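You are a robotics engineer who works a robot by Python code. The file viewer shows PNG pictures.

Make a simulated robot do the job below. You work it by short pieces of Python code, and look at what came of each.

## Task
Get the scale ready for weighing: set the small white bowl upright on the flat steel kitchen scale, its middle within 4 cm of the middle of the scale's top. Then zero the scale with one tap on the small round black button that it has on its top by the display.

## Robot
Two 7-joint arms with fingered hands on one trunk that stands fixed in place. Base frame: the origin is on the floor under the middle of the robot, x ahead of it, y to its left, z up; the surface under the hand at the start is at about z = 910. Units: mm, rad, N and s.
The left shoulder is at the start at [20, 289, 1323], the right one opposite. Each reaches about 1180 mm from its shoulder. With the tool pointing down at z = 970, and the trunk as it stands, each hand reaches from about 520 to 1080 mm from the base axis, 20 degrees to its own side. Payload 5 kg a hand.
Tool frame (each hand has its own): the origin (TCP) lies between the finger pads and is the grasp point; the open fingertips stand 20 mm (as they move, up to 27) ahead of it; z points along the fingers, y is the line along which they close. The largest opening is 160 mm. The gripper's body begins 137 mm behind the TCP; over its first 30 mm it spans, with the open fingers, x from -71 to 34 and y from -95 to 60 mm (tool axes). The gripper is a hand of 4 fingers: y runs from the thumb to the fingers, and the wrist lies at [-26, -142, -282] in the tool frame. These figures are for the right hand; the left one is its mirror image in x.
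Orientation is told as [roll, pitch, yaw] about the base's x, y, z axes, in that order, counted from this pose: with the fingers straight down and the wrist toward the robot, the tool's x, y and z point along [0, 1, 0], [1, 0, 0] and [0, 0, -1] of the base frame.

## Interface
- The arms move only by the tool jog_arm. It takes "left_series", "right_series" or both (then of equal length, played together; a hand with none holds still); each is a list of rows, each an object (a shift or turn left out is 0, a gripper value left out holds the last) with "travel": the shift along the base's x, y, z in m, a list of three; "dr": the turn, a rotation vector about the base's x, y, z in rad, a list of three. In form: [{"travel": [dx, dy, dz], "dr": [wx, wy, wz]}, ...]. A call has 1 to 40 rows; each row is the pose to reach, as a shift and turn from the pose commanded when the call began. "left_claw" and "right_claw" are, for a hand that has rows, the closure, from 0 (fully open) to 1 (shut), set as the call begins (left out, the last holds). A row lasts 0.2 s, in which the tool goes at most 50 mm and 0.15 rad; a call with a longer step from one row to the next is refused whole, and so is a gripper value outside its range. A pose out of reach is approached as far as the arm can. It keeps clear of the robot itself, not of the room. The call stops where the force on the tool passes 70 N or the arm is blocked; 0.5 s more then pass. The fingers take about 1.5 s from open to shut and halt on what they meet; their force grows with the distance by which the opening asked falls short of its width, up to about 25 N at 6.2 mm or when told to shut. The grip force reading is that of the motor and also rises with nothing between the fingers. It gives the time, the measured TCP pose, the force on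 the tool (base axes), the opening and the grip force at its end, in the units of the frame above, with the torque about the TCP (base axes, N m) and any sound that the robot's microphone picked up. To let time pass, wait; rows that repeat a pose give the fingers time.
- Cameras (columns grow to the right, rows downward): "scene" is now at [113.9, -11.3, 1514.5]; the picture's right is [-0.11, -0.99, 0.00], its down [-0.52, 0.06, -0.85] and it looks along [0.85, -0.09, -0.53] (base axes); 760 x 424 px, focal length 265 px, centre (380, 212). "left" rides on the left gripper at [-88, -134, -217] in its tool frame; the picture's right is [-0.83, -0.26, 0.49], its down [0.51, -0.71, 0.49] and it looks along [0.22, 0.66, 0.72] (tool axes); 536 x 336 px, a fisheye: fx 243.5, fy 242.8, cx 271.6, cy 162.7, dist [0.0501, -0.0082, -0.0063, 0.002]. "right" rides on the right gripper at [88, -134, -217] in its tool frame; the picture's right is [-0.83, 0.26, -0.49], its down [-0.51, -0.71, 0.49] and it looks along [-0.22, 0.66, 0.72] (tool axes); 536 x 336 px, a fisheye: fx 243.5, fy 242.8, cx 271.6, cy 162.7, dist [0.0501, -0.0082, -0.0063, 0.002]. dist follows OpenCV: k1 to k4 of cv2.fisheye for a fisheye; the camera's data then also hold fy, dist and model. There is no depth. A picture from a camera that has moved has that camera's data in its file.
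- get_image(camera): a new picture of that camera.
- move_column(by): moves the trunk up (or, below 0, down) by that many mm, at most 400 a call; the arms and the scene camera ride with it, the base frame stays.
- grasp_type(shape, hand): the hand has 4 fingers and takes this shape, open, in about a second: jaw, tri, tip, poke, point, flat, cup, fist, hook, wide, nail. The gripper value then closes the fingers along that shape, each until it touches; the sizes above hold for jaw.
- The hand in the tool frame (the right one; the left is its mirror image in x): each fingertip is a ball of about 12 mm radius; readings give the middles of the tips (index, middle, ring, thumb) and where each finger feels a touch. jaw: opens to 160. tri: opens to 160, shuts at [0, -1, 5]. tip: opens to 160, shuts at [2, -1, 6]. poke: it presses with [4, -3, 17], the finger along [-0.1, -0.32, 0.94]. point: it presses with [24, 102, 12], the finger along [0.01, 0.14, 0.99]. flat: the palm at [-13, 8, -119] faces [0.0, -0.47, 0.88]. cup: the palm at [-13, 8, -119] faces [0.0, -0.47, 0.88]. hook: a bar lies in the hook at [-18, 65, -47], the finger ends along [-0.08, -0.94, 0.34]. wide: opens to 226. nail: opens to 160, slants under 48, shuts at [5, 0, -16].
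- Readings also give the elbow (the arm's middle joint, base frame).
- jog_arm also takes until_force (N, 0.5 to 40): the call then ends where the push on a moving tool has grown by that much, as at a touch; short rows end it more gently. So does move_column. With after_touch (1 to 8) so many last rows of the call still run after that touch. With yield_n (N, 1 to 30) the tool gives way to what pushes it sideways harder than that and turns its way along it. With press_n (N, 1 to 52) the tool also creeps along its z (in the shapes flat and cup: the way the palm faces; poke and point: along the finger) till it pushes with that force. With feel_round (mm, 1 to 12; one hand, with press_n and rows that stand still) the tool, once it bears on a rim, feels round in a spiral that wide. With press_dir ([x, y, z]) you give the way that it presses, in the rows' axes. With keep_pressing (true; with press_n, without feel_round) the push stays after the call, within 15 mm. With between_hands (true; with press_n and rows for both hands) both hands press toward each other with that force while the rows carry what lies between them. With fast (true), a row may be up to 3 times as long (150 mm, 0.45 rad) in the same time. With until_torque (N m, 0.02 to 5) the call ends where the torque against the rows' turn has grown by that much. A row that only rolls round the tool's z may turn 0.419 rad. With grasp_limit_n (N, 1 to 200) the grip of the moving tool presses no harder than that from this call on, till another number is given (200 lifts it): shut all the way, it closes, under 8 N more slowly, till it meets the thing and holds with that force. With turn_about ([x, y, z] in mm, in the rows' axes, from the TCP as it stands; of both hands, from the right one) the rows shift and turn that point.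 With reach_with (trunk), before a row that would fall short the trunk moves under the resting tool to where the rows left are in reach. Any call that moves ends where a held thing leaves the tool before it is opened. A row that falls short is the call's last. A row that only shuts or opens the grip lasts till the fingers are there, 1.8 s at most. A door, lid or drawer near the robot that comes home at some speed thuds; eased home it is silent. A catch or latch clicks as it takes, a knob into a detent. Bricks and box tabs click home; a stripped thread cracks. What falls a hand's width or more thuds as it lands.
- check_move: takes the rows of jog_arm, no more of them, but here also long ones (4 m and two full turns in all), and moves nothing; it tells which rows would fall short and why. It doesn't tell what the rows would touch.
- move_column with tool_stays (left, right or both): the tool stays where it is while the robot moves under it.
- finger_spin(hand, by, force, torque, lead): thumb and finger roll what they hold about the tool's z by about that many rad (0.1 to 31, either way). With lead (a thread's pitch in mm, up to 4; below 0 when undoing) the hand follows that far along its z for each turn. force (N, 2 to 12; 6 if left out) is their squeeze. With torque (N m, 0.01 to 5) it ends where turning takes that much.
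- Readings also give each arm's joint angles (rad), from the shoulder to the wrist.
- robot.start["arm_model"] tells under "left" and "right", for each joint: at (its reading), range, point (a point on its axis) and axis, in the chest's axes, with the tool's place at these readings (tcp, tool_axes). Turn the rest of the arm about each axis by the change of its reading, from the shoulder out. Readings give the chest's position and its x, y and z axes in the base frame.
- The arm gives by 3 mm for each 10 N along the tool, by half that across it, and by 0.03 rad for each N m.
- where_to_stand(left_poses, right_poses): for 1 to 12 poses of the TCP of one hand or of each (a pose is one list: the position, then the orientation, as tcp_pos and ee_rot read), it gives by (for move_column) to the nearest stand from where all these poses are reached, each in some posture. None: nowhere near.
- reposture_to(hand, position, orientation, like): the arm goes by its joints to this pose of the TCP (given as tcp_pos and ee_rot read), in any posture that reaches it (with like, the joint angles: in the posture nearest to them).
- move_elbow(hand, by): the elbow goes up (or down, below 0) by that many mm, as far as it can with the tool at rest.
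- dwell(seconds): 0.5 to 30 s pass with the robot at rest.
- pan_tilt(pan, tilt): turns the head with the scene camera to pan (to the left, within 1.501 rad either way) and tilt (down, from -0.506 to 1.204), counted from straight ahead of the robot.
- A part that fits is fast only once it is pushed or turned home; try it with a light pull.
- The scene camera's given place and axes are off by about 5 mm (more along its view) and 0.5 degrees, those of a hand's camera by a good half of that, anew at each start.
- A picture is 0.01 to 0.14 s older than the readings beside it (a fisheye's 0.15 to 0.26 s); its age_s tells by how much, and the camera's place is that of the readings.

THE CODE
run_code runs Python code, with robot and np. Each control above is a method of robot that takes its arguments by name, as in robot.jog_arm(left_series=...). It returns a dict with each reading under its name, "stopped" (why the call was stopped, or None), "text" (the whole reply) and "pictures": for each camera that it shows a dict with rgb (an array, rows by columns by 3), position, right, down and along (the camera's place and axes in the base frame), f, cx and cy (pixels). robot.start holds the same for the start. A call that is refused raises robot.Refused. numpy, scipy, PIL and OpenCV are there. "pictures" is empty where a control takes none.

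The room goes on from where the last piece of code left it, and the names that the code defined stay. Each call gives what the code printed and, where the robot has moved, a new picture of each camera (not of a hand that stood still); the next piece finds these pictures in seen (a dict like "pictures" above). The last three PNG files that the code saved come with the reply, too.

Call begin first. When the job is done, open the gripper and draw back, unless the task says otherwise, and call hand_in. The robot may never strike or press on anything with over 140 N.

Request:
begin()

```text
The code runs in /workdir/runs/start0.
t: 0.0
left_tcp_pos: [651.0, 239.7, 1118.5]
left_ee_rot: [-0.001, 0.002, 0.002]
left_contact_force: [0.1, 0.2, 0.0]
left_wrist_torque: [-0.01, 0.02, 0.0]
left_grip_width: 159.3
left_grip_force: 0.0
left_shape: jaw
left_fingertips: [[-11.1, 91.0, 4.9], [18.7, 92.3, 6.4], [47.8, 92.8, 0.4], [-0.1, -93.6, 2.8]]
left_joint angles: [2.738, -0.04, 0.03, 2.112, 0.239, 0.026, -0.188]
left_elbow: [227.0, 269.0, 1719.8]
right_tcp_pos: [786.5, -331.7, 1183.6]
right_ee_rot: [0.002, 0.002, -0.001]
right_contact_force: [0.2, -0.1, 0.1]
right_wrist_torque: [-0.04, -0.04, -0.04]
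right_grip_width: 159.7
right_grip_force: 0.0
right_shape: jaw
right_fingertips: [[11.0, 90.2, 5.3], [-18.8, 91.7, 6.7], [-48.2, 93.2, -0.3], [-0.4, -92.8, 3.1]]
right_joint angles: [2.601, 0.145, -0.009, 1.651, -0.154, -0.297, 0.01]
right_elbow: [278.0, -353.4, 1685.3]
trunk travel left (down, up): [-325.0, 365.0]
chest position: [8.7, -0.8, 1322.5]
chest axes: [[1.0, 0.0, -0.0075], [0.0, 1.0, 0.0007], [0.0075, -0.0007, 1.0]]
head pan, tilt: [-0.11, 0.545]
at 0 s; pictures: scene, right, left
```

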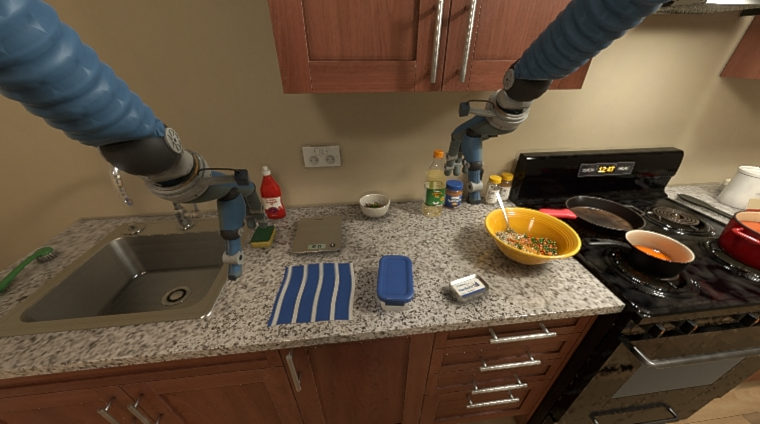

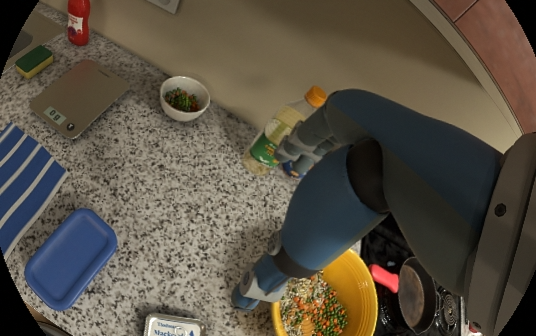

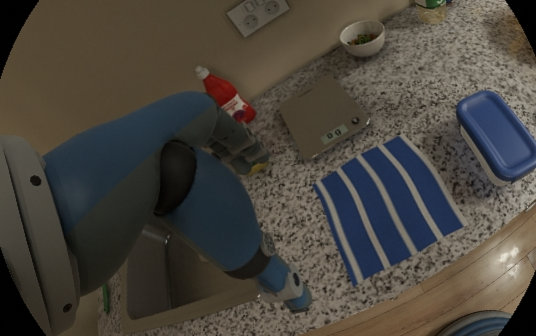

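```python
import cv2, json
from PIL import Image
print(robot.start.keys())
P0=robot.start['pictures']
for k,v in P0.items():
    print(k,{a:b for a,b in v.items() if a!='rgb'})
def crop(p,box,s,name):
    im=Image.fromarray(p['rgb']).crop(box)
    im=im.resize((im.width*s,im.height*s),Image.BICUBIC)
    im.save(name)
crop(P0['scene'],(260,170,440,290),6,'a.png')
crop(P0['right'],(10,40,230,160),5,'b.png')
crop(P0['left'],(250,0,420,180),6,'c.png')
print(robot.start['arm_model'])
```

```text
dict_keys(['stopped', 'text', 't', 'left_tcp_pos', 'left_ee_rot', 'left_contact_force', 'left_wrist_torque', 'left_grip_width', 'left_grip_force', 'left_shape', 'left_fingertips', 'left_joint angles', 'left_elbow', 'right_tcp_pos', 'right_ee_rot', 'right_contact_force', 'right_wrist_torque', 'right_grip_width', 'right_grip_force', 'right_shape', 'right_fingertips', 'right_joint angles', 'right_elbow', 'trunk travel left (down, up)', 'chest position', 'chest axes', 'head pan, tilt', 'pictures', 'arm_model'])
scene {'position': array([ 113.9,  -11.3, 1514.5]), 'right': array([-1.106e-01, -9.939e-01,  1.000e-04]), 'down': array([-0.5219,  0.0579, -0.851 ]), 'along': array([ 0.8458, -0.0942, -0.5252]), 'f': 264.6, 'cx': 380.0, 'cy': 212.0, 'age_s': 0.03}
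right {'position': array([ 655.2, -244.3, 1402.1]), 'right': array([ 0.2591, -0.8348,  0.4857]), 'down': array([-0.71  , -0.5055, -0.4902]), 'along': array([ 0.6549, -0.2179, -0.7237]), 'f': 243.5, 'cx': 271.6, 'cy': 162.7, 'fy': 242.8, 'dist': array([ 0.0501, -0.0082, -0.0063,  0.002 ]), 'model': 'fisheye', 'age_s': 0.18}
left {'position': array([ 516.9,  151.1, 1337.2]), 'right': array([-0.2603, -0.8336, -0.4872]), 'down': array([-0.7103,  0.5071, -0.4881]), 'along': array([ 0.654 ,  0.2191, -0.7242]), 'f': 243.5, 'cx': 271.6, 'cy': 162.7, 'fy': 242.8, 'dist': array([ 0.0501, -0.0082, -0.0063,  0.002 ]), 'model': 'fisheye', 'age_s': 0.212}
{'left': {'at': [2.73807, -0.04067, 0.03037, 2.11167, 0.23894, 0.02688, -0.18867], 'range': [[-1.15192, 2.96706], [-0.40143, 2.56563], [-2.56563, 2.56563], [0.03491, 2.51327], [-2.86234, 2.86234], [-2.00713, 2.00713], [-3.00197, 3.00197]], 'point': [[10.1, 209.1, 0.9], [10.1, 290.0, 0.8], [61.8, 284.6, 124.5], [214.4, 271.0, 399.7], [320.5, 268.6, 313.7], [486.6, 267.0, 87.4], [520.3, 266.9, 43.9]], 'axis': [[0.0, -1.0, 0.0007], [-0.9226, 0.0003, 0.3858], [-0.3855, 0.04, -0.9219], [0.0437, 0.9987, 0.0251], [-0.5917, 0.0056, 0.8061], [0.1481, -0.9822, 0.1156], [-0.6127, 0.0006, 0.7903]], 'slides': [False, False, False, False, False, False, False], 'tcp': [632.9, 240.4, -192.6], 'tool_axes': [[0.0002, 1.0, -0.0006], [0.9999, -0.0001, 0.0137], [0.0137, -0.0006, -0.9999]]}, 'right': {'at': [2.59984, 0.14451, -0.00855, 1.65073, -0.15411, -0.29653, 0.00995], 'range': [[-1.15192, 2.96706], [-0.40143, 2.56563], [-2.56563, 2.56563], [0.03491, 2.51327], [-2.86234, 2.86234], [-2.00713, 2.00713], [-3.00197, 3.00197]], 'point': [[10.1, -207.3, 1.2], [10.1, -288.2, 1.2], [77.7, -307.4, 115.5], [265.3, -352.6, 364.4], [393.0, -357.2, 316.3], [622.3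, -356.5, 154.4], [656.0, -356.5, 110.9]], 'axis': [[0.0, -1.0, 0.0007], [0.8606, -0.0004, -0.5092], [0.5039, -0.1434, 0.8518], [0.0807, 0.9896, 0.1189], [0.817, 0.0027, -0.5767], [0.0079, -0.9999, 0.0066], [0.6127, -0.0004, -0.7903]], 'slides': [False, False, False, False, False, False, False], 'tcp': [768.6, -330.2, -125.6], 'tool_axes': [[0.0, 1.0, -0.0005], [0.9999, 0.0, 0.0138], [0.0138, -0.0005, -0.9999]]}}
at 0 s; pictures: a.png, b.png, c.png
```

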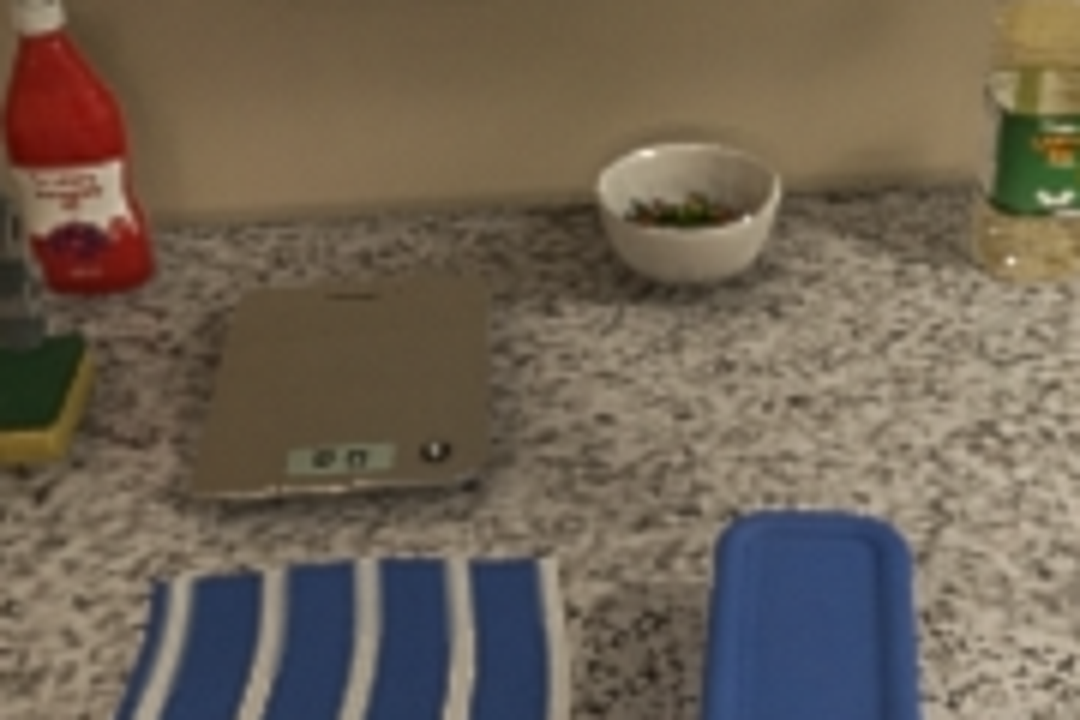

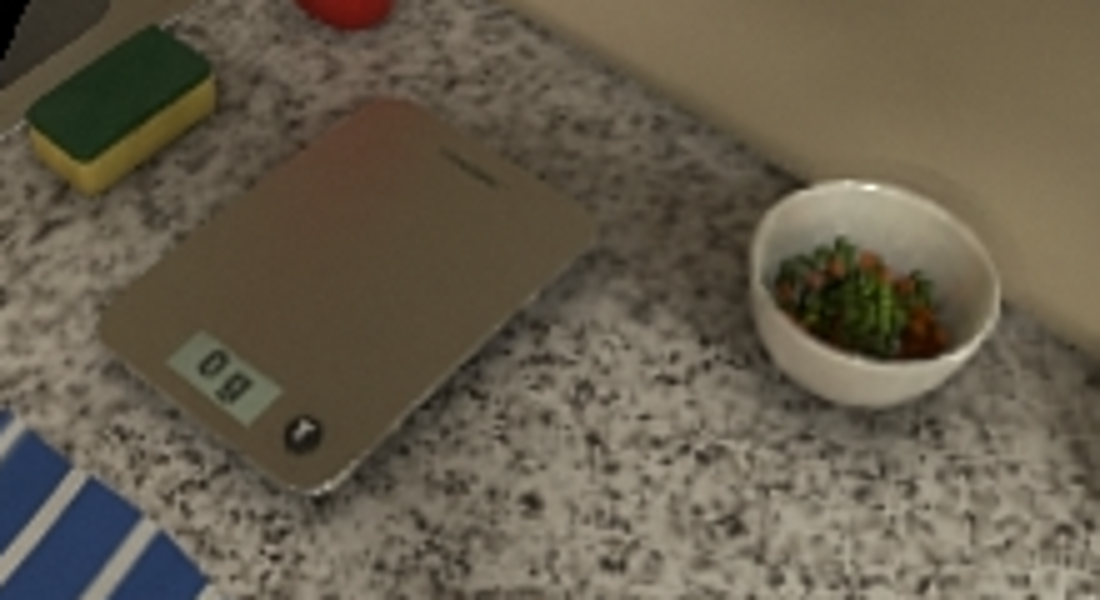

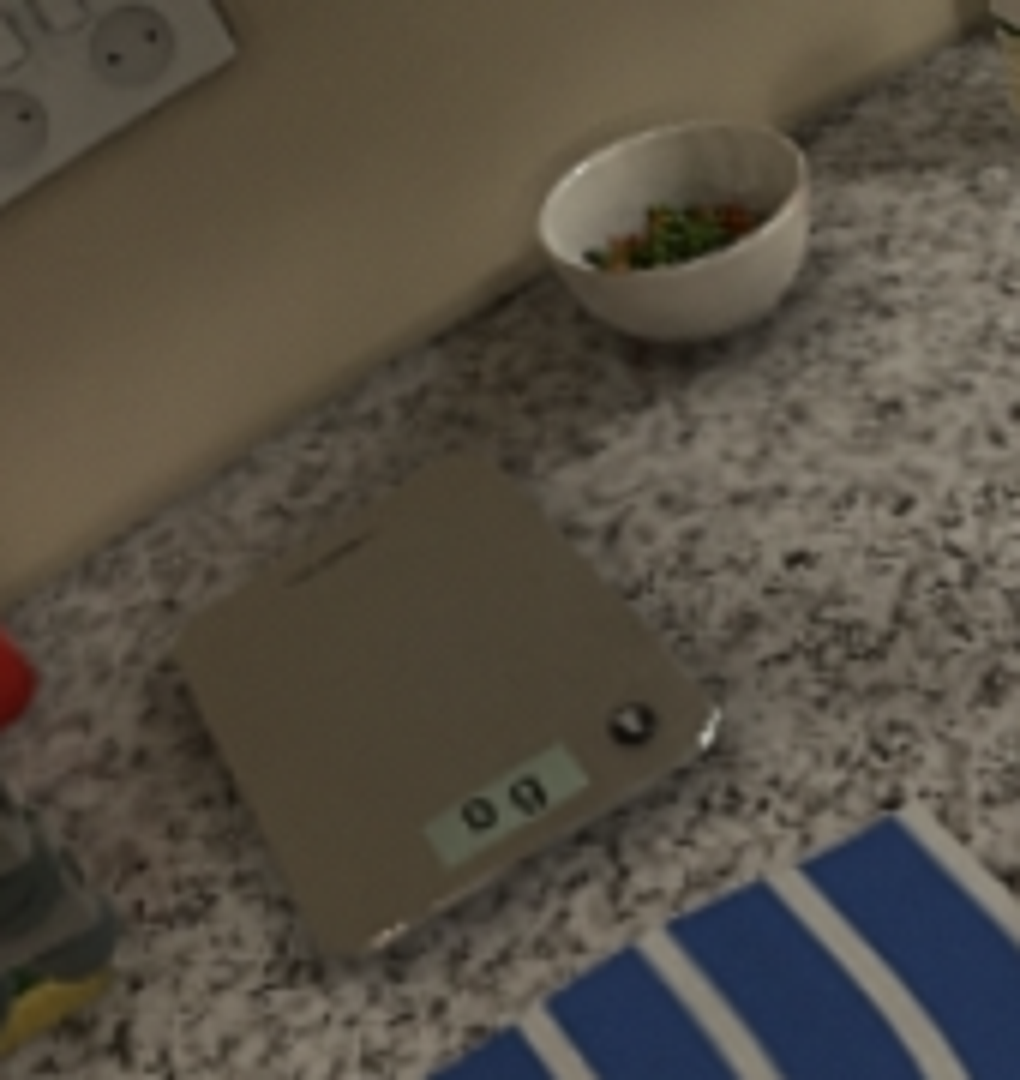

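```python
from scipy.spatial.transform import Rotation as Rot
from scipy.optimize import least_squares
np.set_printoptions(precision=1,suppress=True)
def Rc(p): return np.array([p['right'],p['down'],p['along']]).T
def ray(p,u,v):
    if p.get('model')=='fisheye':
        K=np.array([[p['f'],0,p['cx']],[0,p['fy'],p['cy']],[0,0,1.]])
        xd=(u-p['cx'])/p['f']; yd=(v-p['cy'])/p['fy']; rd=np.hypot(xd,yd)
        th=rd; k=p['dist']
        for i in range(30):
            th=rd/(1+k[0]*th**2+k[1]*th**4+k[2]*th**6+k[3]*th**8)
        d=np.array([np.sin(th)*xd/max(rd,1e-9),np.sin(th)*yd/max(rd,1e-9),np.cos(th)])
    else:
        d=np.array([(u-p['cx'])/p['f'],(v-p['cy'])/p['f'],1.])
    d=Rc(p)@d
    return np.array(p['position']),d/np.linalg.norm(d)
def proj(p,X):
    X=np.atleast_2d(X).astype(float)
    c=(X-p['position'])@np.linalg.inv(Rc(p)).T
    if p.get('model')=='fisheye':
        r=np.hypot(c[:,0],c[:,1]); th=np.arctan2(r,c[:,2]); k=p['dist']
        td=th*(1+k[0]*th**2+k[1]*th**4+k[2]*th**6+k[3]*th**8)
        return np.c_[p['f']*td*c[:,0]/np.maximum(r,1e-9)+p['cx'],p['fy']*td*c[:,1]/np.maximum(r,1e-9)+p['cy']]
    return np.c_[p['f']*c[:,0]/c[:,2]+p['cx'],p['f']*c[:,1]/c[:,2]+p['cy']]
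def onz(p,u,v,z):
    o,d=ray(p,u,v); return o+d*(z-o[2])/d[2]
def tri(obs):
    A=np.zeros((3,3));b=np.zeros(3)
    for p,u,v in obs:
        o,d=ray(p,u,v); M=np.eye(3)-np.outer(d,d); A+=M;b+=M@o
    X=np.linalg.solve(A,b)
    return X,[np.round(proj(p,X)[0]-[u,v],1) for p,u,v in obs]
def uc(box,s,x,y): return (box[0]+x/s-0.5+0.5, box[1]+y/s-0.5+0.5)
S=lambda x,y:(P0['scene'],260+x/6,170+y/6)
Rr=lambda x,y:(P0['right'],10+x/5,40+y/5)
L=lambda x,y:(P0['left'],250+x/6,0+y/6)
print('button',tri([S(435,452),Rr(302,435),L(632,724)]))
print('disp',tri([S(341,459),Rr(224,378),L(505,803)]))
print('logo',tri([S(352,296),Rr(470,169),L(325,560)]))
for nm,o in dict(FL=[S(188,495),Rr(88,325),L(335,965)],FR=[S(488,480),Rr(310,502),L(735,720)],BR=[S(490,275),Rr(610,225),L(472,438)],BL=[S(243,287),Rr(385,85),L(165,635)]).items():
    print(nm,tri(o))
rim=[S(598,185),S(640,150),S(700,143),S(750,155),S(779,185),S(750,217),S(690,228),S(630,219),
 Rr(753,250),Rr(790,198),Rr(860,183),Rr(940,210),Rr(997,295),Rr(960,355),Rr(890,368),Rr(800,335),
 L(541,225),L(580,168),L(690,122),L(770,128),L(806,170),L(770,228),L(690,268),L(590,275)]
def fitcirc(obs,x0):
    def res(x):
        return [np.hypot(*(onz(p,u,v,x[2])[:2]-x[:2]))-x[3] for p,u,v in obs]
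    r=least_squares(res,x0); return r.x,r.fun
print(fitcirc(rim,[1050,-80,960,55]))
# wall line
for o in [S(200,222),S(500,208),S(900,188),Rr(520,10),Rr(760,165),Rr(1090,350),L(10,610),L(500,290),L(950,45)]:
    print(onz(*o,910))
```

```text
button (array([868.2,  69.3, 923. ]), [array([ 1.5, -1.2]), array([-0.6,  1.4]), array([-2.2,  1.6])])
disp (array([868.9, 124.5, 921.5]), [array([ 1.5, -1.1]), array([-0.5,  1.4]), array([-2.2,  1.4])])
logo (array([1049.9,  130.1,  919.3]), [array([ 2.1, -1. ]), array([-0.9,  0.9]), array([-2.4,  1.6])])
FL (array([848. , 209.2, 918.9]), [array([ 1.6, -1. ]), array([-0.4,  1.8]), array([-2.7,  1.1])])
FR (array([843.4,  39.3, 922.8]), [array([ 1.1, -2. ]), array([-0.3,  2.4]), array([-2.1,  2.2])])
BR (array([1063.1,   39.5,  923.4]), [array([ 1.2, -1.3]), array([-0.7,  1.4]), array([-1.5,  1.4])])
BL (array([1061. ,  208.5,  925.6]), [array([ 1. , -1.1]), array([-0.5,  2. ]), array([-1.9,  0.7])])
(array([1090.5, -102.9,  968.4,   63.7]), array([ 5.3, -1.7, -6.5, -9. , -4.9, -0.9,  1.4,  5.3, -2.8,  1.2,  5.5,
        5.8,  2.3, -1.1, -3.7, -5.5, -5.7, -2.9,  5.6,  7.6,  5.4,  1.8,
       -0. , -2.6]))
[1172.8  262.1  910. ]
[1169.1   39.2  910. ]
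[1165.9 -268.9  910. ]
[1192.3  222.4  910. ]
[1180.2   16.8  910. ]
[1190.1 -211.2  910. ]
[1173.3  272.5  910. ]
[1181.9  -39.7  910. ]
[1179.6 -350.6  910. ]
at 0 s; pictures: none, as the robot has not moved
```

```python
crop(P0['right'],(380,0,536,200),5,'a.png')
crop(P0['scene'],(250,0,620,240),3,'b.png')
for u,v in [(283,93),(430,91),(582,89)]:
    o,d=ray(P0['scene'],u,v)
    print([np.round(o+d*(x-o[0])/d[0]) for x in (800,850,900)])
for u,v in [(435,0),(470,45),(500,88),(523,132),(410,0),(460,62),(505,140)]:
    o,d=ray(P0['right'],u,v)
    print((u,v),[np.round(o+d*(x-o[0])/d[0]) for x in (800,850,900,1178)])
print('oil',onz(P0['scene'],433,214,910),'jar',onz(P0['scene'],452,207,910),'ketchup',onz(P0['scene'],275,216,910),'box',onz(P0['scene'],395,256,970),onz(P0['scene'],395,300,970),'ybowl',onz(P0['scene'],532,232,1000))
```

```text
[array([ 800.,  138., 1427.]), array([ 850.,  149., 1421.]), array([ 900.,  160., 1415.])]
[array([ 800., -210., 1427.]), array([ 850., -225., 1420.]), array([ 900., -239., 1414.])]
[array([ 800., -613., 1426.]), array([ 850., -656., 1420.]), array([ 900., -700., 1413.])]
(435, 0) [array([ 800., -293., 1419.]), array([ 850., -310., 1424.]), array([ 900., -327., 1430.]), array([1178., -421., 1462.])]
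(470, 45) [array([ 800., -328., 1417.]), array([ 850., -356., 1422.]), array([ 900., -385., 1428.]), array([1178., -545., 1457.])]
(500, 88) [array([ 800., -367., 1418.]), array([ 850., -409., 1423.]), array([ 900., -452., 1428.]), array([1178., -687., 1458.])]
(523, 132) [array([ 800., -417., 1417.]), array([ 850., -476., 1422.]), array([ 900., -536., 1428.]), array([1178., -866., 1457.])]
(410, 0) [array([ 800., -283., 1408.]), array([ 850., -297., 1411.]), array([ 900., -310., 1413.]), array([1178., -385., 1425.])]
(460, 62) [array([ 800., -332., 1405.]), array([ 850., -362., 1407.]), array([ 900., -392., 1408.]), array([1178., -561., 1414.])]
(505, 140) [array([ 800., -412., 1401.]), array([ 850., -470., 1400.]), array([ 900., -528., 1400.]), array([1178., -850., 1397.])]
oil [1046.  -344.3  910. ] jar [1094.2 -445.6  910. ] ketchup [1104.5  326.9  910. ] box [ 728.7 -126.4  970. ] [562.6 -99.7 970. ] ybowl [ 762.2 -588.  1000. ]
at 0 s; pictures: a.png, b.png
```

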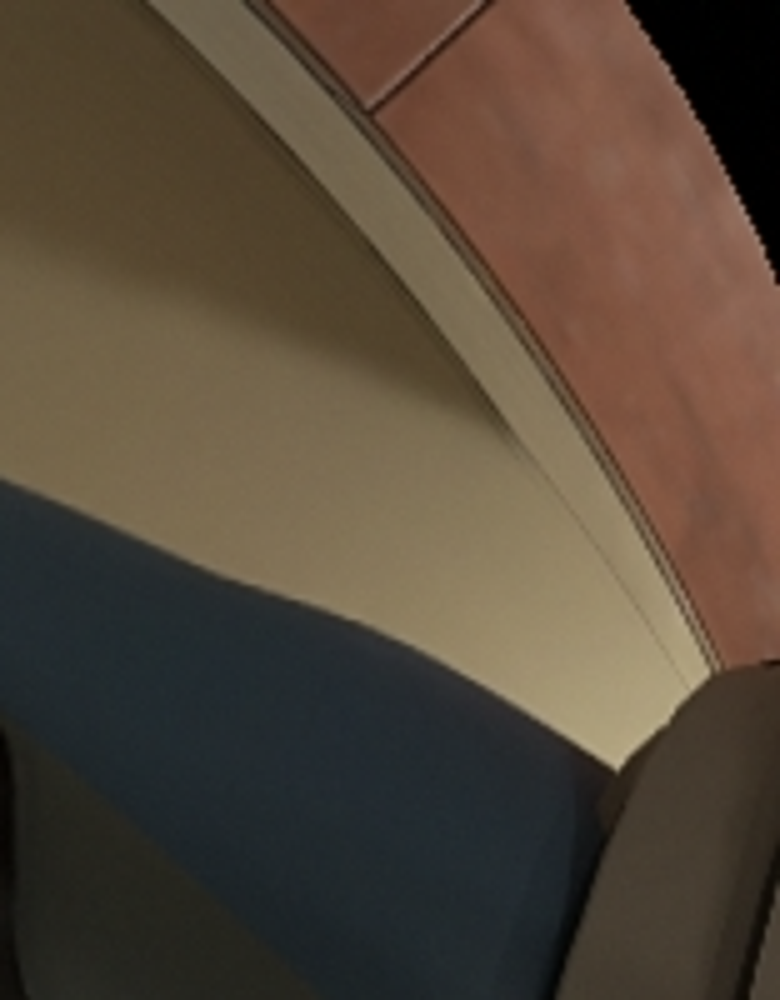

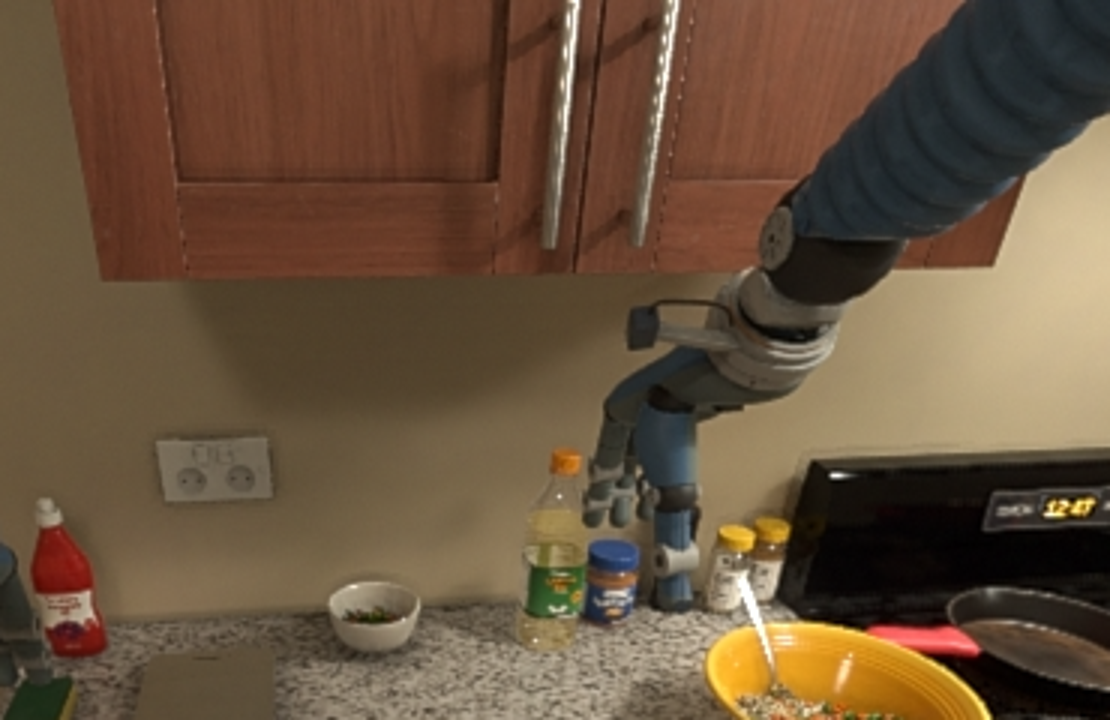

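```python
R0=np.array([[0,1,0],[1,0,0],[0,0,-1.]]).T
def rpy2R(r): return Rot.from_euler('xyz',r).as_matrix()@R0
def R2rpy(R): return Rot.from_matrix(R@R0.T).as_euler('xyz')
def grasp_R(yang,alpha,down=True,beta=0):
    ya=np.radians(yang);a=np.radians(alpha)
    y=np.array([np.cos(ya),np.sin(ya),0]);up=np.array([0,0,1.])
    ha=ya-np.pi/2 if down else ya+np.pi/2
    h=np.array([np.cos(ha),np.sin(ha),0])
    z=np.sin(a)*h-np.cos(a)*up
    x=np.cross(y,z)
    R=np.array([x,y,z]).T
    if beta:
        ax=np.cross(y,up); R=Rot.from_rotvec(ax*np.radians(beta)).as_matrix()@R
    return R
WR=np.array([-26,-142,-282.])
for down,ya,al in [(True,65,40),(True,65,45),(True,65,50),(True,70,55),(True,70,60),(False,-50,35),(False,-50,40),(False,-55,45)]:
    R=grasp_R(ya,al,down); p=np.array([1090,-100,952.])
    w=p+R@WR
    r=robot.where_to_stand(right_poses=[list(map(float,p))+list(map(float,R2rpy(R)))])
    print(down,ya,al,w,np.hypot(w[0]-19,w[1]+289).round(),r['text'])
```

```text
True 65 40 [ 883.8 -160.5 1184.7] 874.0 by: None
True 65 45 [ 865.9 -152.2 1169.8] 858.0 by: None
True 65 50 [ 849.4 -144.5 1153.2] 843.0 by: None
True 70 55 [ 838.4 -159.5 1135. ] 830.0 by: None
True 70 60 [ 824.2 -154.4 1115.5] 816.0 by: -200.0
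False -50 35 [ 858.5 -108.9 1168.1] 859.0 by: None
False -50 40 [ 844.6 -120.5 1151.3] 843.0 by: None
False -55 45 [ 830.1 -108.6 1133. ] 831.0 by: None
at 0 s; pictures: scene
```

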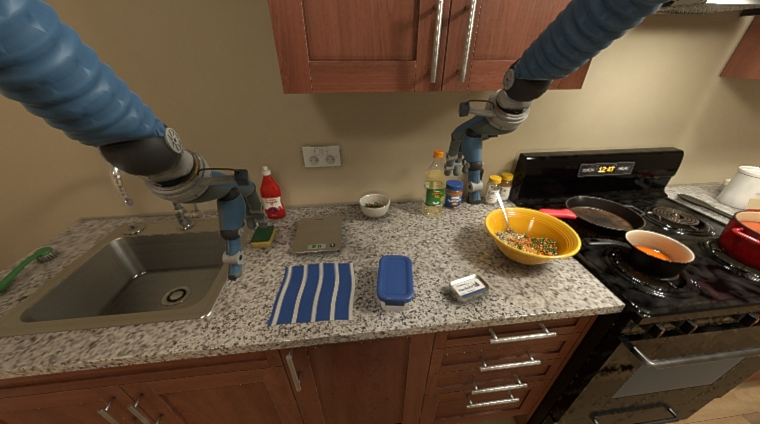

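```python
r=robot.move_column(by=-170,tool_stays='both'); print(r['text'])
for sh in ['tip','tri']:
    r=robot.grasp_type(shape=sh,hand='right'); print(sh,r['right_fingertips'],r['right_grip_width'])
```

```text
t: 3.4
left_tcp_pos: [650.2, 238.2, 1121.3]
left_ee_rot: [0.001, 0.002, 0.002]
left_contact_force: [1.2, -0.5, -0.3]
left_wrist_torque: [-0.01, 0.0, 0.01]
left_grip_width: 159.3
left_grip_force: 0.0
left_shape: jaw
left_fingertips: [[-11.1, 91.0, 4.9], [18.7, 92.3, 6.4], [47.8, 92.8, 0.4], [-0.1, -93.6, 2.8]]
left_joint angles: [2.979, -0.112, -0.031, 1.948, 0.26, -0.393, -0.182]
left_elbow: [123.6, 243.1, 1588.1]
right_tcp_pos: [787.1, -332.5, 1184.9]
right_ee_rot: [0.002, 0.002, -0.001]
right_contact_force: [1.2, 0.1, 0.3]
right_wrist_torque: [0.02, 0.02, 0.0]
right_grip_width: 159.7
right_grip_force: 0.0
right_shape: jaw
right_fingertips: [[11.0, 90.2, 5.3], [-18.8, 91.7, 6.7], [-48.2, 93.2, -0.3], [-0.4, -92.8, 3.1]]
right_joint angles: [2.735, 0.141, 0.019, 1.428, -0.14, -0.658, -0.003]
right_elbow: [227.1, -351.6, 1547.0]
trunk travel left (down, up): [-155.0, 535.0]
chest position: [7.6, -0.8, 1152.2]
chest axes: [[1.0, 0.0, -0.0068], [0.0, 1.0, 0.0008], [0.0068, -0.0008, 1.0]]
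head pan, tilt: [-0.11, 0.545]
tip [[0.1, 88.2, 5.2], [-15.8, -4.5, -71.8], [-45.6, -10.2, -81.3], [-0.4, -92.8, 3.1]] 155.6
tri [[13.1, 90.8, 5.4], [-15.9, 79.0, 5.9], [-45.8, -11.4, -86.9], [-0.4, -92.8, 3.1]] 151.2
at 5 s; pictures: scene, right
```

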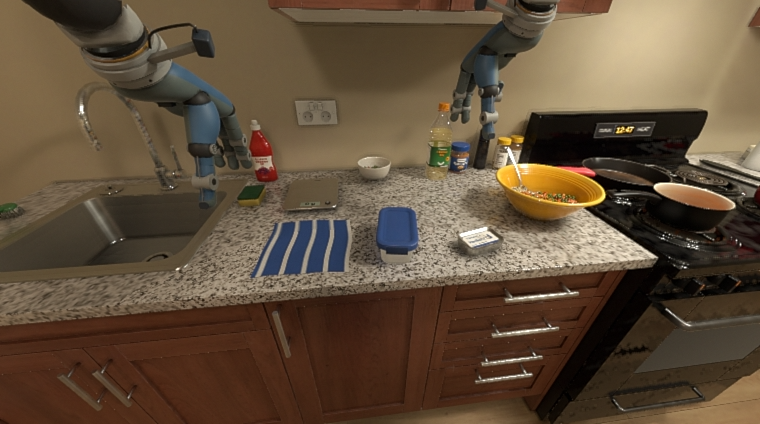

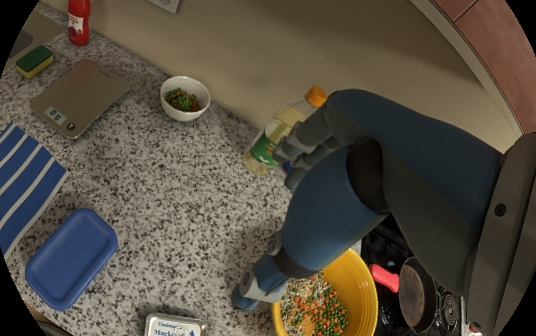

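```python
state={'r':r}
cmd={}
def setcmd(h,r):
    cmd[h]=(np.array(r[h+'_tcp_pos'],float),rpy2R(r[h+'_ee_rot']))
setcmd('right',r);setcmd('left',r)
def rows_to(h,p,R=None,step=25,rstep=0.08,ease=True):
    p0,Ra=cmd[h]; p=np.array(p,float)
    if R is None: R=Ra
    d=p-p0; w=Rot.from_matrix(R@Ra.T).as_rotvec()
    k=1.5 if ease else 1.0
    n=int(max(1,np.ceil(k*np.linalg.norm(d)/step),np.ceil(k*np.linalg.norm(w)/rstep)))
    n=min(n,40)
    rows=[]
    for i in range(1,n+1):
        t=i/n; s=(3*t*t-2*t**3) if ease else t
        rows.append({'travel':[float(x) for x in d*s/1000],'dr':[float(x) for x in w*s]})
    return rows,p,R
def show(r,h):
    print('t',r['t'],'stop',r['stopped'],'pos',r[h+'_tcp_pos'],'rot',r[h+'_ee_rot'],'F',r[h+'_contact_force'],'T',r[h+'_wrist_torque'],'w',r[h+'_grip_width'],'gf',r[h+'_grip_force'],'elbow',r[h+'_elbow'],'q',r[h+'_joint angles'],'chest',r['chest position'])
    for ln in r['text'].split('\n'):
        if any(s in ln.lower() for s in ('touch','sound','short','heard','stopp')): print('   ',ln)
def go(h,p,R=None,step=25,rstep=0.08,ease=True,claw=None,**kw):
    rows,p,R=rows_to(h,p,R,step,rstep,ease)
    a={h+'_series':rows}
    if claw is not None: a[h+'_claw']=claw
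    r=robot.jog_arm(**a,**kw)
    if r['stopped']: setcmd(h,r)
    else: cmd[h]=(p,R)
    state['r']=r; show(r,h); return r
def chk(h,p,R=None):
    rows,p,R=rows_to(h,p,R,40,0.12,False)
    return robot.check_move(**{h+'_series':rows})['text']
V={}
V['s1']=seen['scene']
Rv=rpy2R([0,-0.2,0])
print(chk('right',[900,-200,1060],Rv))
r=go('right',[900,-200,1060],Rv)
```

```text
every row is in reach
right fingertips at the last pose, as now bent (base frame): [[990.0, -185.0, 1076.0], [988.0, -215.0, 1075.0], [870.0, -244.0, 1146.0], [808.0, -200.0, 1041.0]]
t 9.3 stop None pos [899.4, -198.9, 1063.2] rot [-0.004, -0.198, -0.001] F [0.0, 0.5, 0.0] T [-0.01, 0.01, 0.03] w 156.5 gf 0.0 elbow [316.6, -241.1, 1487.2] q [2.492, -0.103, 0.021, 1.424, -0.077, -0.22, 0.176] chest [8.1, 0.5, 1152.9]
at 9 s; pictures: scene, right
```

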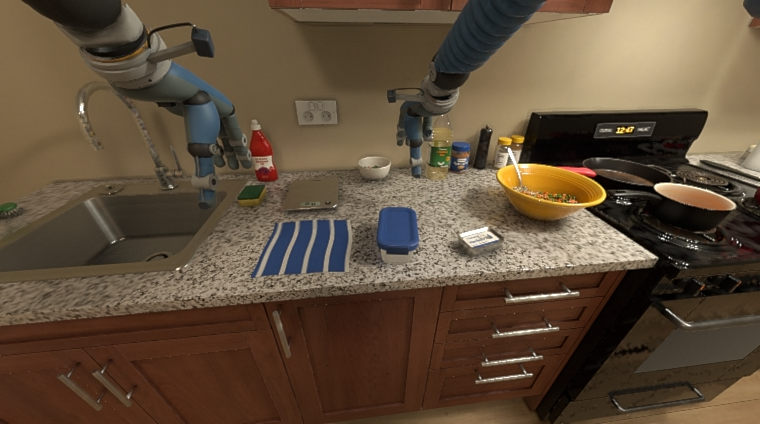

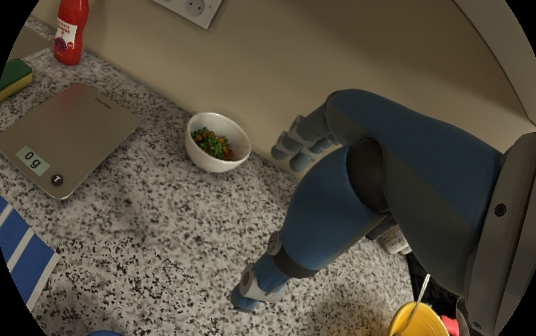

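```python
V['r1']=robot.get_image(camera='right')['pictures']['right']
Rg=grasp_R(-55,50,False)
print(R2rpy(Rg).tolist())
print(chk('right',[930,-160,1060],Rg))
r=go('right',[930,-160,1060],Rg)
robot.dwell(seconds=0.5)
V['r2']=robot.get_image(camera='right')['pictures']['right']
for al in (40,45,50,55):
    print(al,chk('right',[1090,-100,955],grasp_R(-55,al,False)))
crop(V['r1'],(170,100,270,180),10,'a.png')
```

```text
[0.8726646259971649, 2.220446049250313e-16, -0.9599310885968813]
every row is in reach
right fingertips at the last pose, as now bent (base frame): [[992.0, -227.0, 1071.0], [977.0, -238.0, 1048.0], [844.0, -205.0, 1084.0], [877.0, -82.0, 1061.0]]
t 14.5 stop None pos [928.3, -158.1, 1062.8] rot [0.867, 0.001, -0.963] F [0.7, 0.3, 0.1] T [0.01, -0.04, 0.02] w 156.5 gf 0.1 elbow [309.4, -145.9, 1465.0] q [2.478, -0.335, -0.089, 1.623, 0.646, 0.145, 0.894] chest [7.9, 1.0, 1152.9]
40 every row is in reach
right fingertips at the last pose, as now bent (base frame): [[1153.0, -167.0, 964.0], [1135.0, -179.0, 944.0], [1008.0, -142.0, 996.0], [1037.0, -22.0, 955.0]]
45 every row is in reach
right fingertips at the last pose, as now bent (base frame): [[1153.0, -167.0, 965.0], [1136.0, -179.0, 943.0], [1006.0, -144.0, 988.0], [1037.0, -22.0, 955.0]]
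50 every row is in reach
right fingertips at the last pose, as now bent (base frame): [[1152.0, -167.0, 966.0], [1137.0, -178.0, 943.0], [1004.0, -145.0, 979.0], [1037.0, -22.0, 956.0]]
55 every row is in reach
right fingertips at the last pose, as now bent (base frame): [[1152.0, -168.0, 967.0], [1138.0, -177.0, 942.0], [1003.0, -146.0, 971.0], [1037.0, -22.0, 956.0]]
at 15 s; pictures: scene, right, a.png
```

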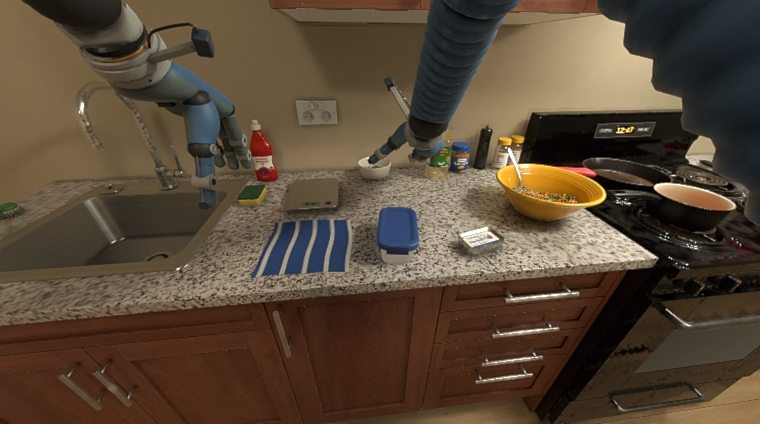

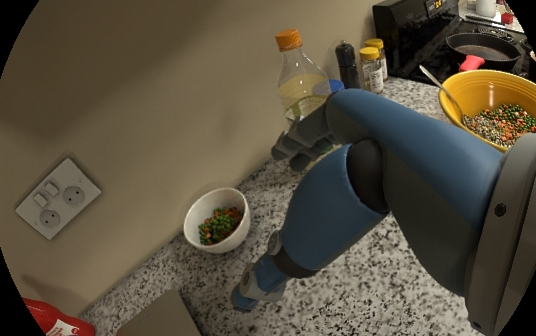

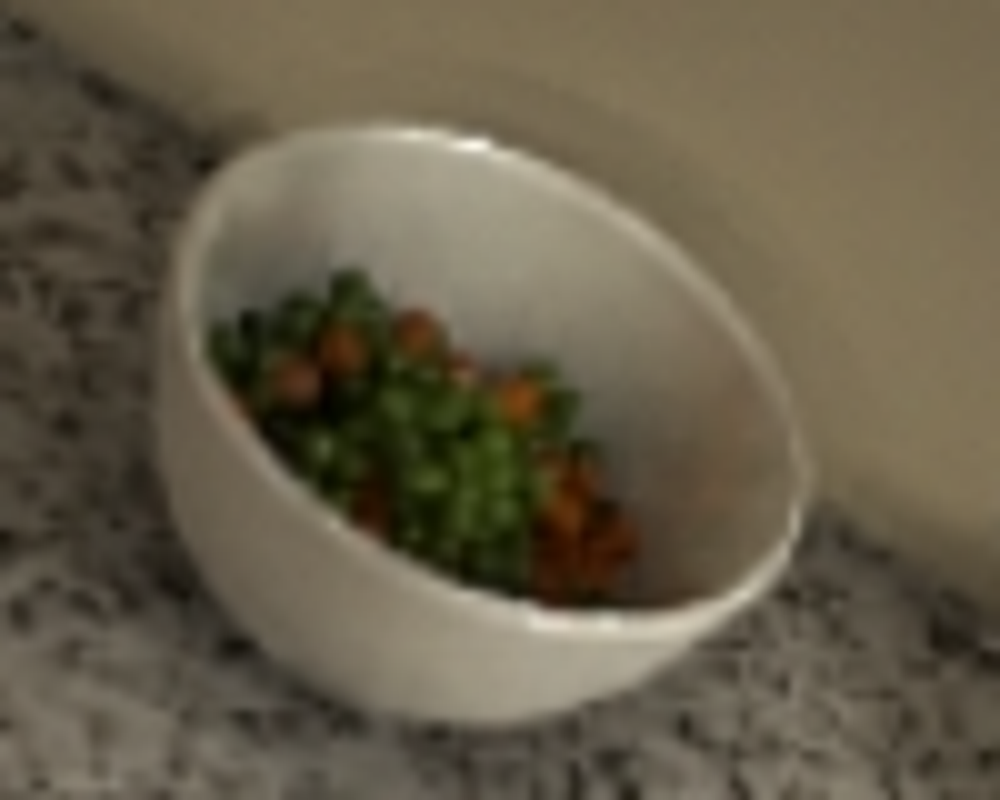

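```python
crop(V['r2'],(170,175,270,265),10,'a.png')
crop(V['s1'],(345,145,405,190),16,'b.png')
crop(V['r1'],(0,70,160,210),7,'c.png')
```

```text
at 15 s; pictures: a.png, b.png, c.png
```

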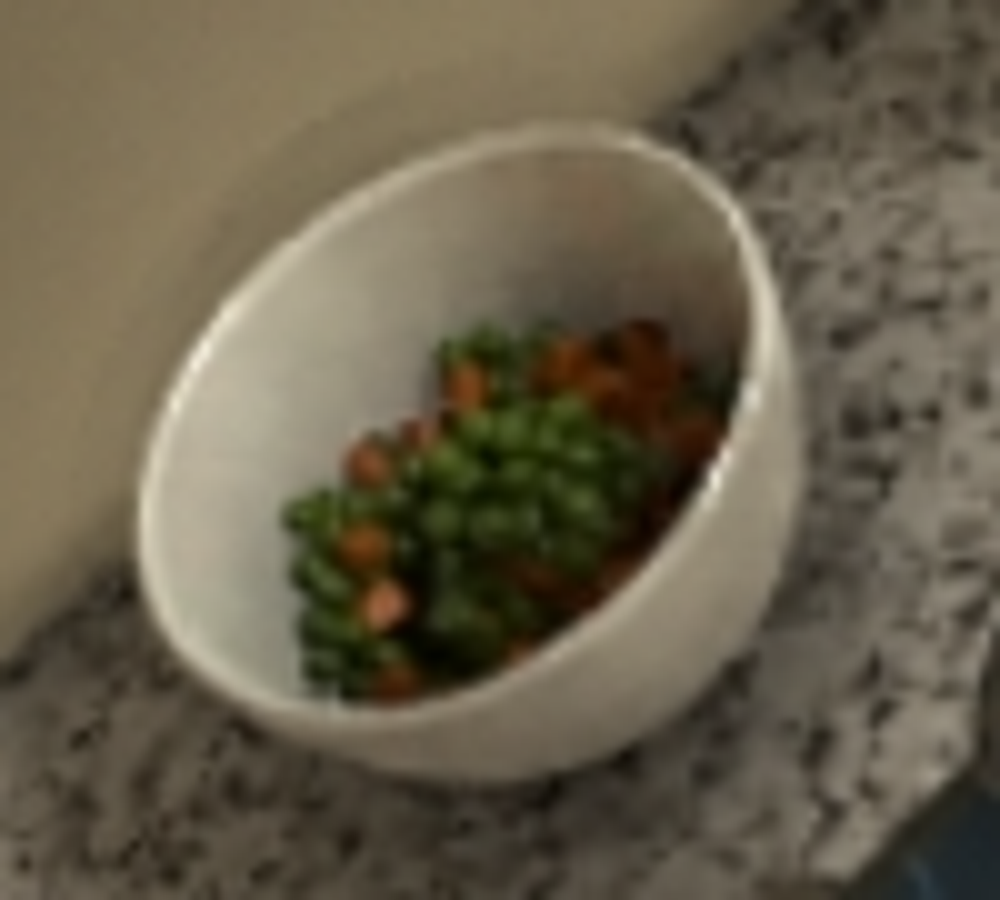

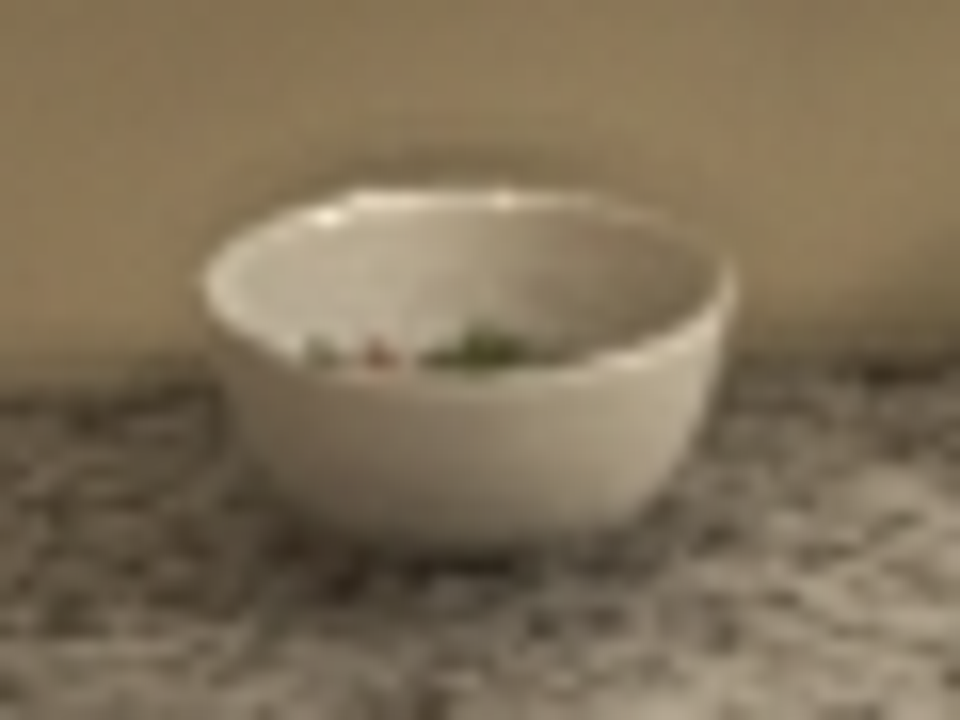

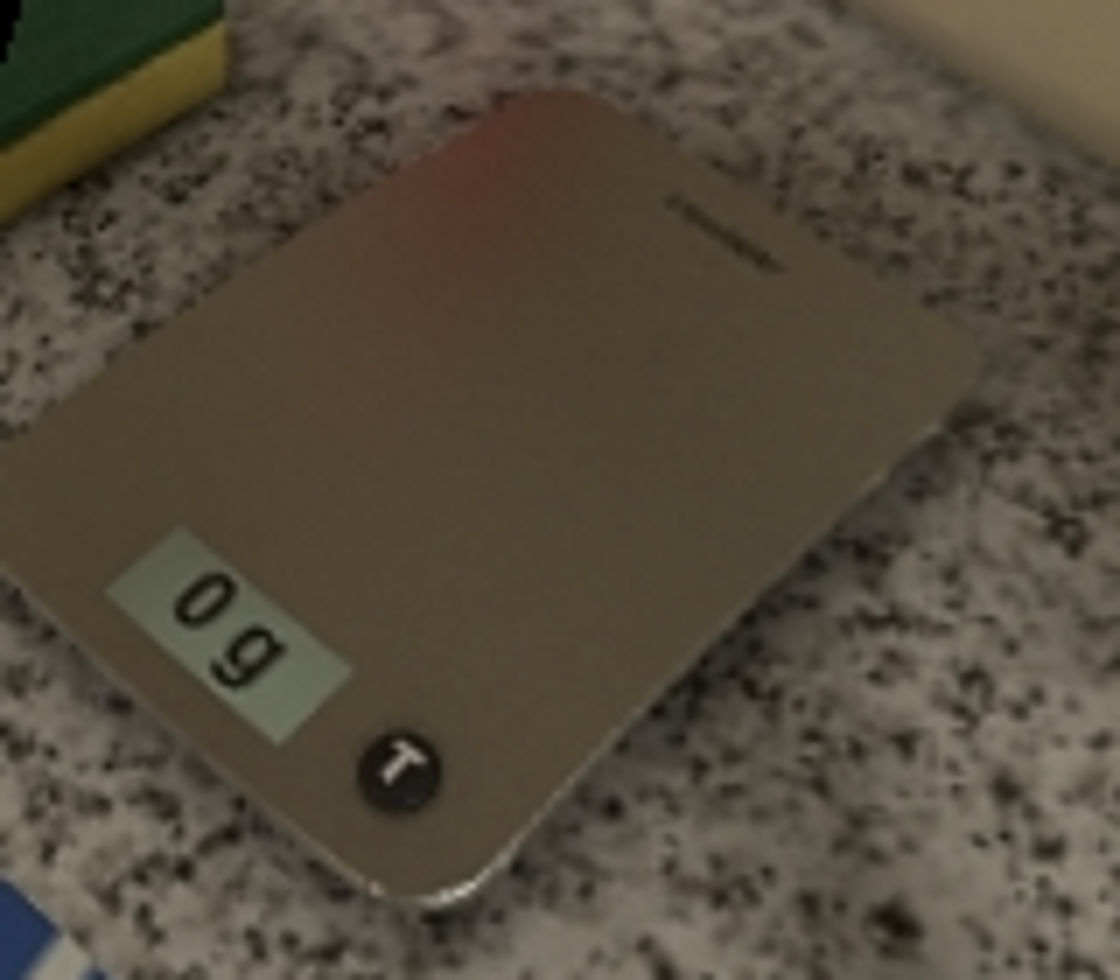

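```python
V['r0']=P0['right'];V['l0']=P0['left'];V['s0']=P0['scene']
def ortho(p,z,x0=600,x1=1200,y0=-400,y1=350,res=1.0):
    xs=np.arange(x1,x0,-res);ys=np.arange(y1,y0,-res)
    X,Y=np.meshgrid(xs,ys,indexing='ij')
    uv=proj(p,np.c_[X.ravel(),Y.ravel(),np.full(X.size,z)])-0.5
    return cv2.remap(p['rgb'],uv[:,0].reshape(X.shape).astype('f4'),uv[:,1].reshape(X.shape).astype('f4'),cv2.INTER_CUBIC)
def hp(im):
    g=cv2.cvtColor(im,cv2.COLOR_RGB2GRAY).astype('f4')
    return cv2.GaussianBlur(g,(0,0),1.5)-cv2.GaussianBlur(g,(0,0),8)
def matches(ka,kb,z=910):
    A=hp(ortho(V[ka],z));B=hp(ortho(V[kb],z));out=[]
    w=28;s=22
    for i in range(w+s,A.shape[0]-w-s,28):
        for j in range(w+s,A.shape[1]-w-s,28):
            x=1200-i;y=350-j
            if x>1140: continue
            if 810<x<1110 and 5<y<270: continue
            if x>1000 and -200<y<10: continue
            if x<850 and y>-230: continue
            t=A[i-w:i+w,j-w:j+w]
            if t.std()<3: continue
            m=cv2.matchTemplate(B[i-w-s:i+w+s,j-w-s:j+w+s],t,cv2.TM_CCOEFF_NORMED)
            _,mx,_,(b,a)=cv2.minMaxLoc(m)
            if mx<0.65 or a in(0,2*s) or b in (0,2*s): continue
            da=0.5*(m[a-1,b]-m[a+1,b])/(m[a-1,b]-2*m[a,b]+m[a+1,b]);db=0.5*(m[a,b-1]-m[a,b+1])/(m[a,b-1]-2*m[a,b]+m[a,b+1])
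            Xa=np.array([x,y,z]);Xb=np.array([x-(a+da-s),y-(b+db-s),z])
            out.append((ka,proj(V[ka],Xa)[0],kb,proj(V[kb],Xb)[0],Xb-Xa))
    return out
import itertools
M=[]
for a,b in itertools.combinations(['r0','r1','r2','l0','s0','s1'],2):
    m=matches(a,b);M+=m
    if m: print(a,b,len(m),np.median([k[4] for k in m],0),np.std([k[4] for k in m],0))
Image.fromarray(np.vstack([np.hstack([ortho(V['r0'],910),ortho(V['r1'],910)]),np.hstack([ortho(V['r2'],910),ortho(V['l0'],910)])])).save('a.png')
```

```text
r0 r1 91 [-2.9  0.6  0. ] [1.1 1.6 0. ]
r0 r2 38 [-4.1  0.5  0. ] [0.6 0.9 0. ]
r0 l0 135 [-6.2 -2.4  0. ] [1.8 0.7 0. ]
r0 s0 145 [-14.    7.3   0. ] [3.4 2.3 0. ]
r0 s1 139 [-14.3   7.3   0. ] [3.9 2.  0. ]
r1 r2 28 [-2.7 -0.1  0. ] [1.2 1.5 0. ]
r1 l0 79 [-3.9 -2.9  0. ] [2.3 1.4 0. ]
r1 s0 82 [-12.1   6.6   0. ] [2.8 2.2 0. ]
r1 s1 72 [-12.4   6.3   0. ] [3.  2.3 0. ]
r2 l0 31 [-2.6 -2.5  0. ] [1.8 0.7 0. ]
r2 s0 29 [-11.1   7.1   0. ] [2.7 1.3 0. ]
r2 s1 22 [-11.5   6.7   0. ] [3.3 1.4 0. ]
l0 s0 132 [-7.8 10.2  0. ] [0.9 1.  0. ]
l0 s1 133 [-8.  10.2  0. ] [1.3 1.2 0. ]
s0 s1 150 [-0.2 -0.   0. ] [2.5 1.3 0. ]
at 15 s; pictures: a.png
```

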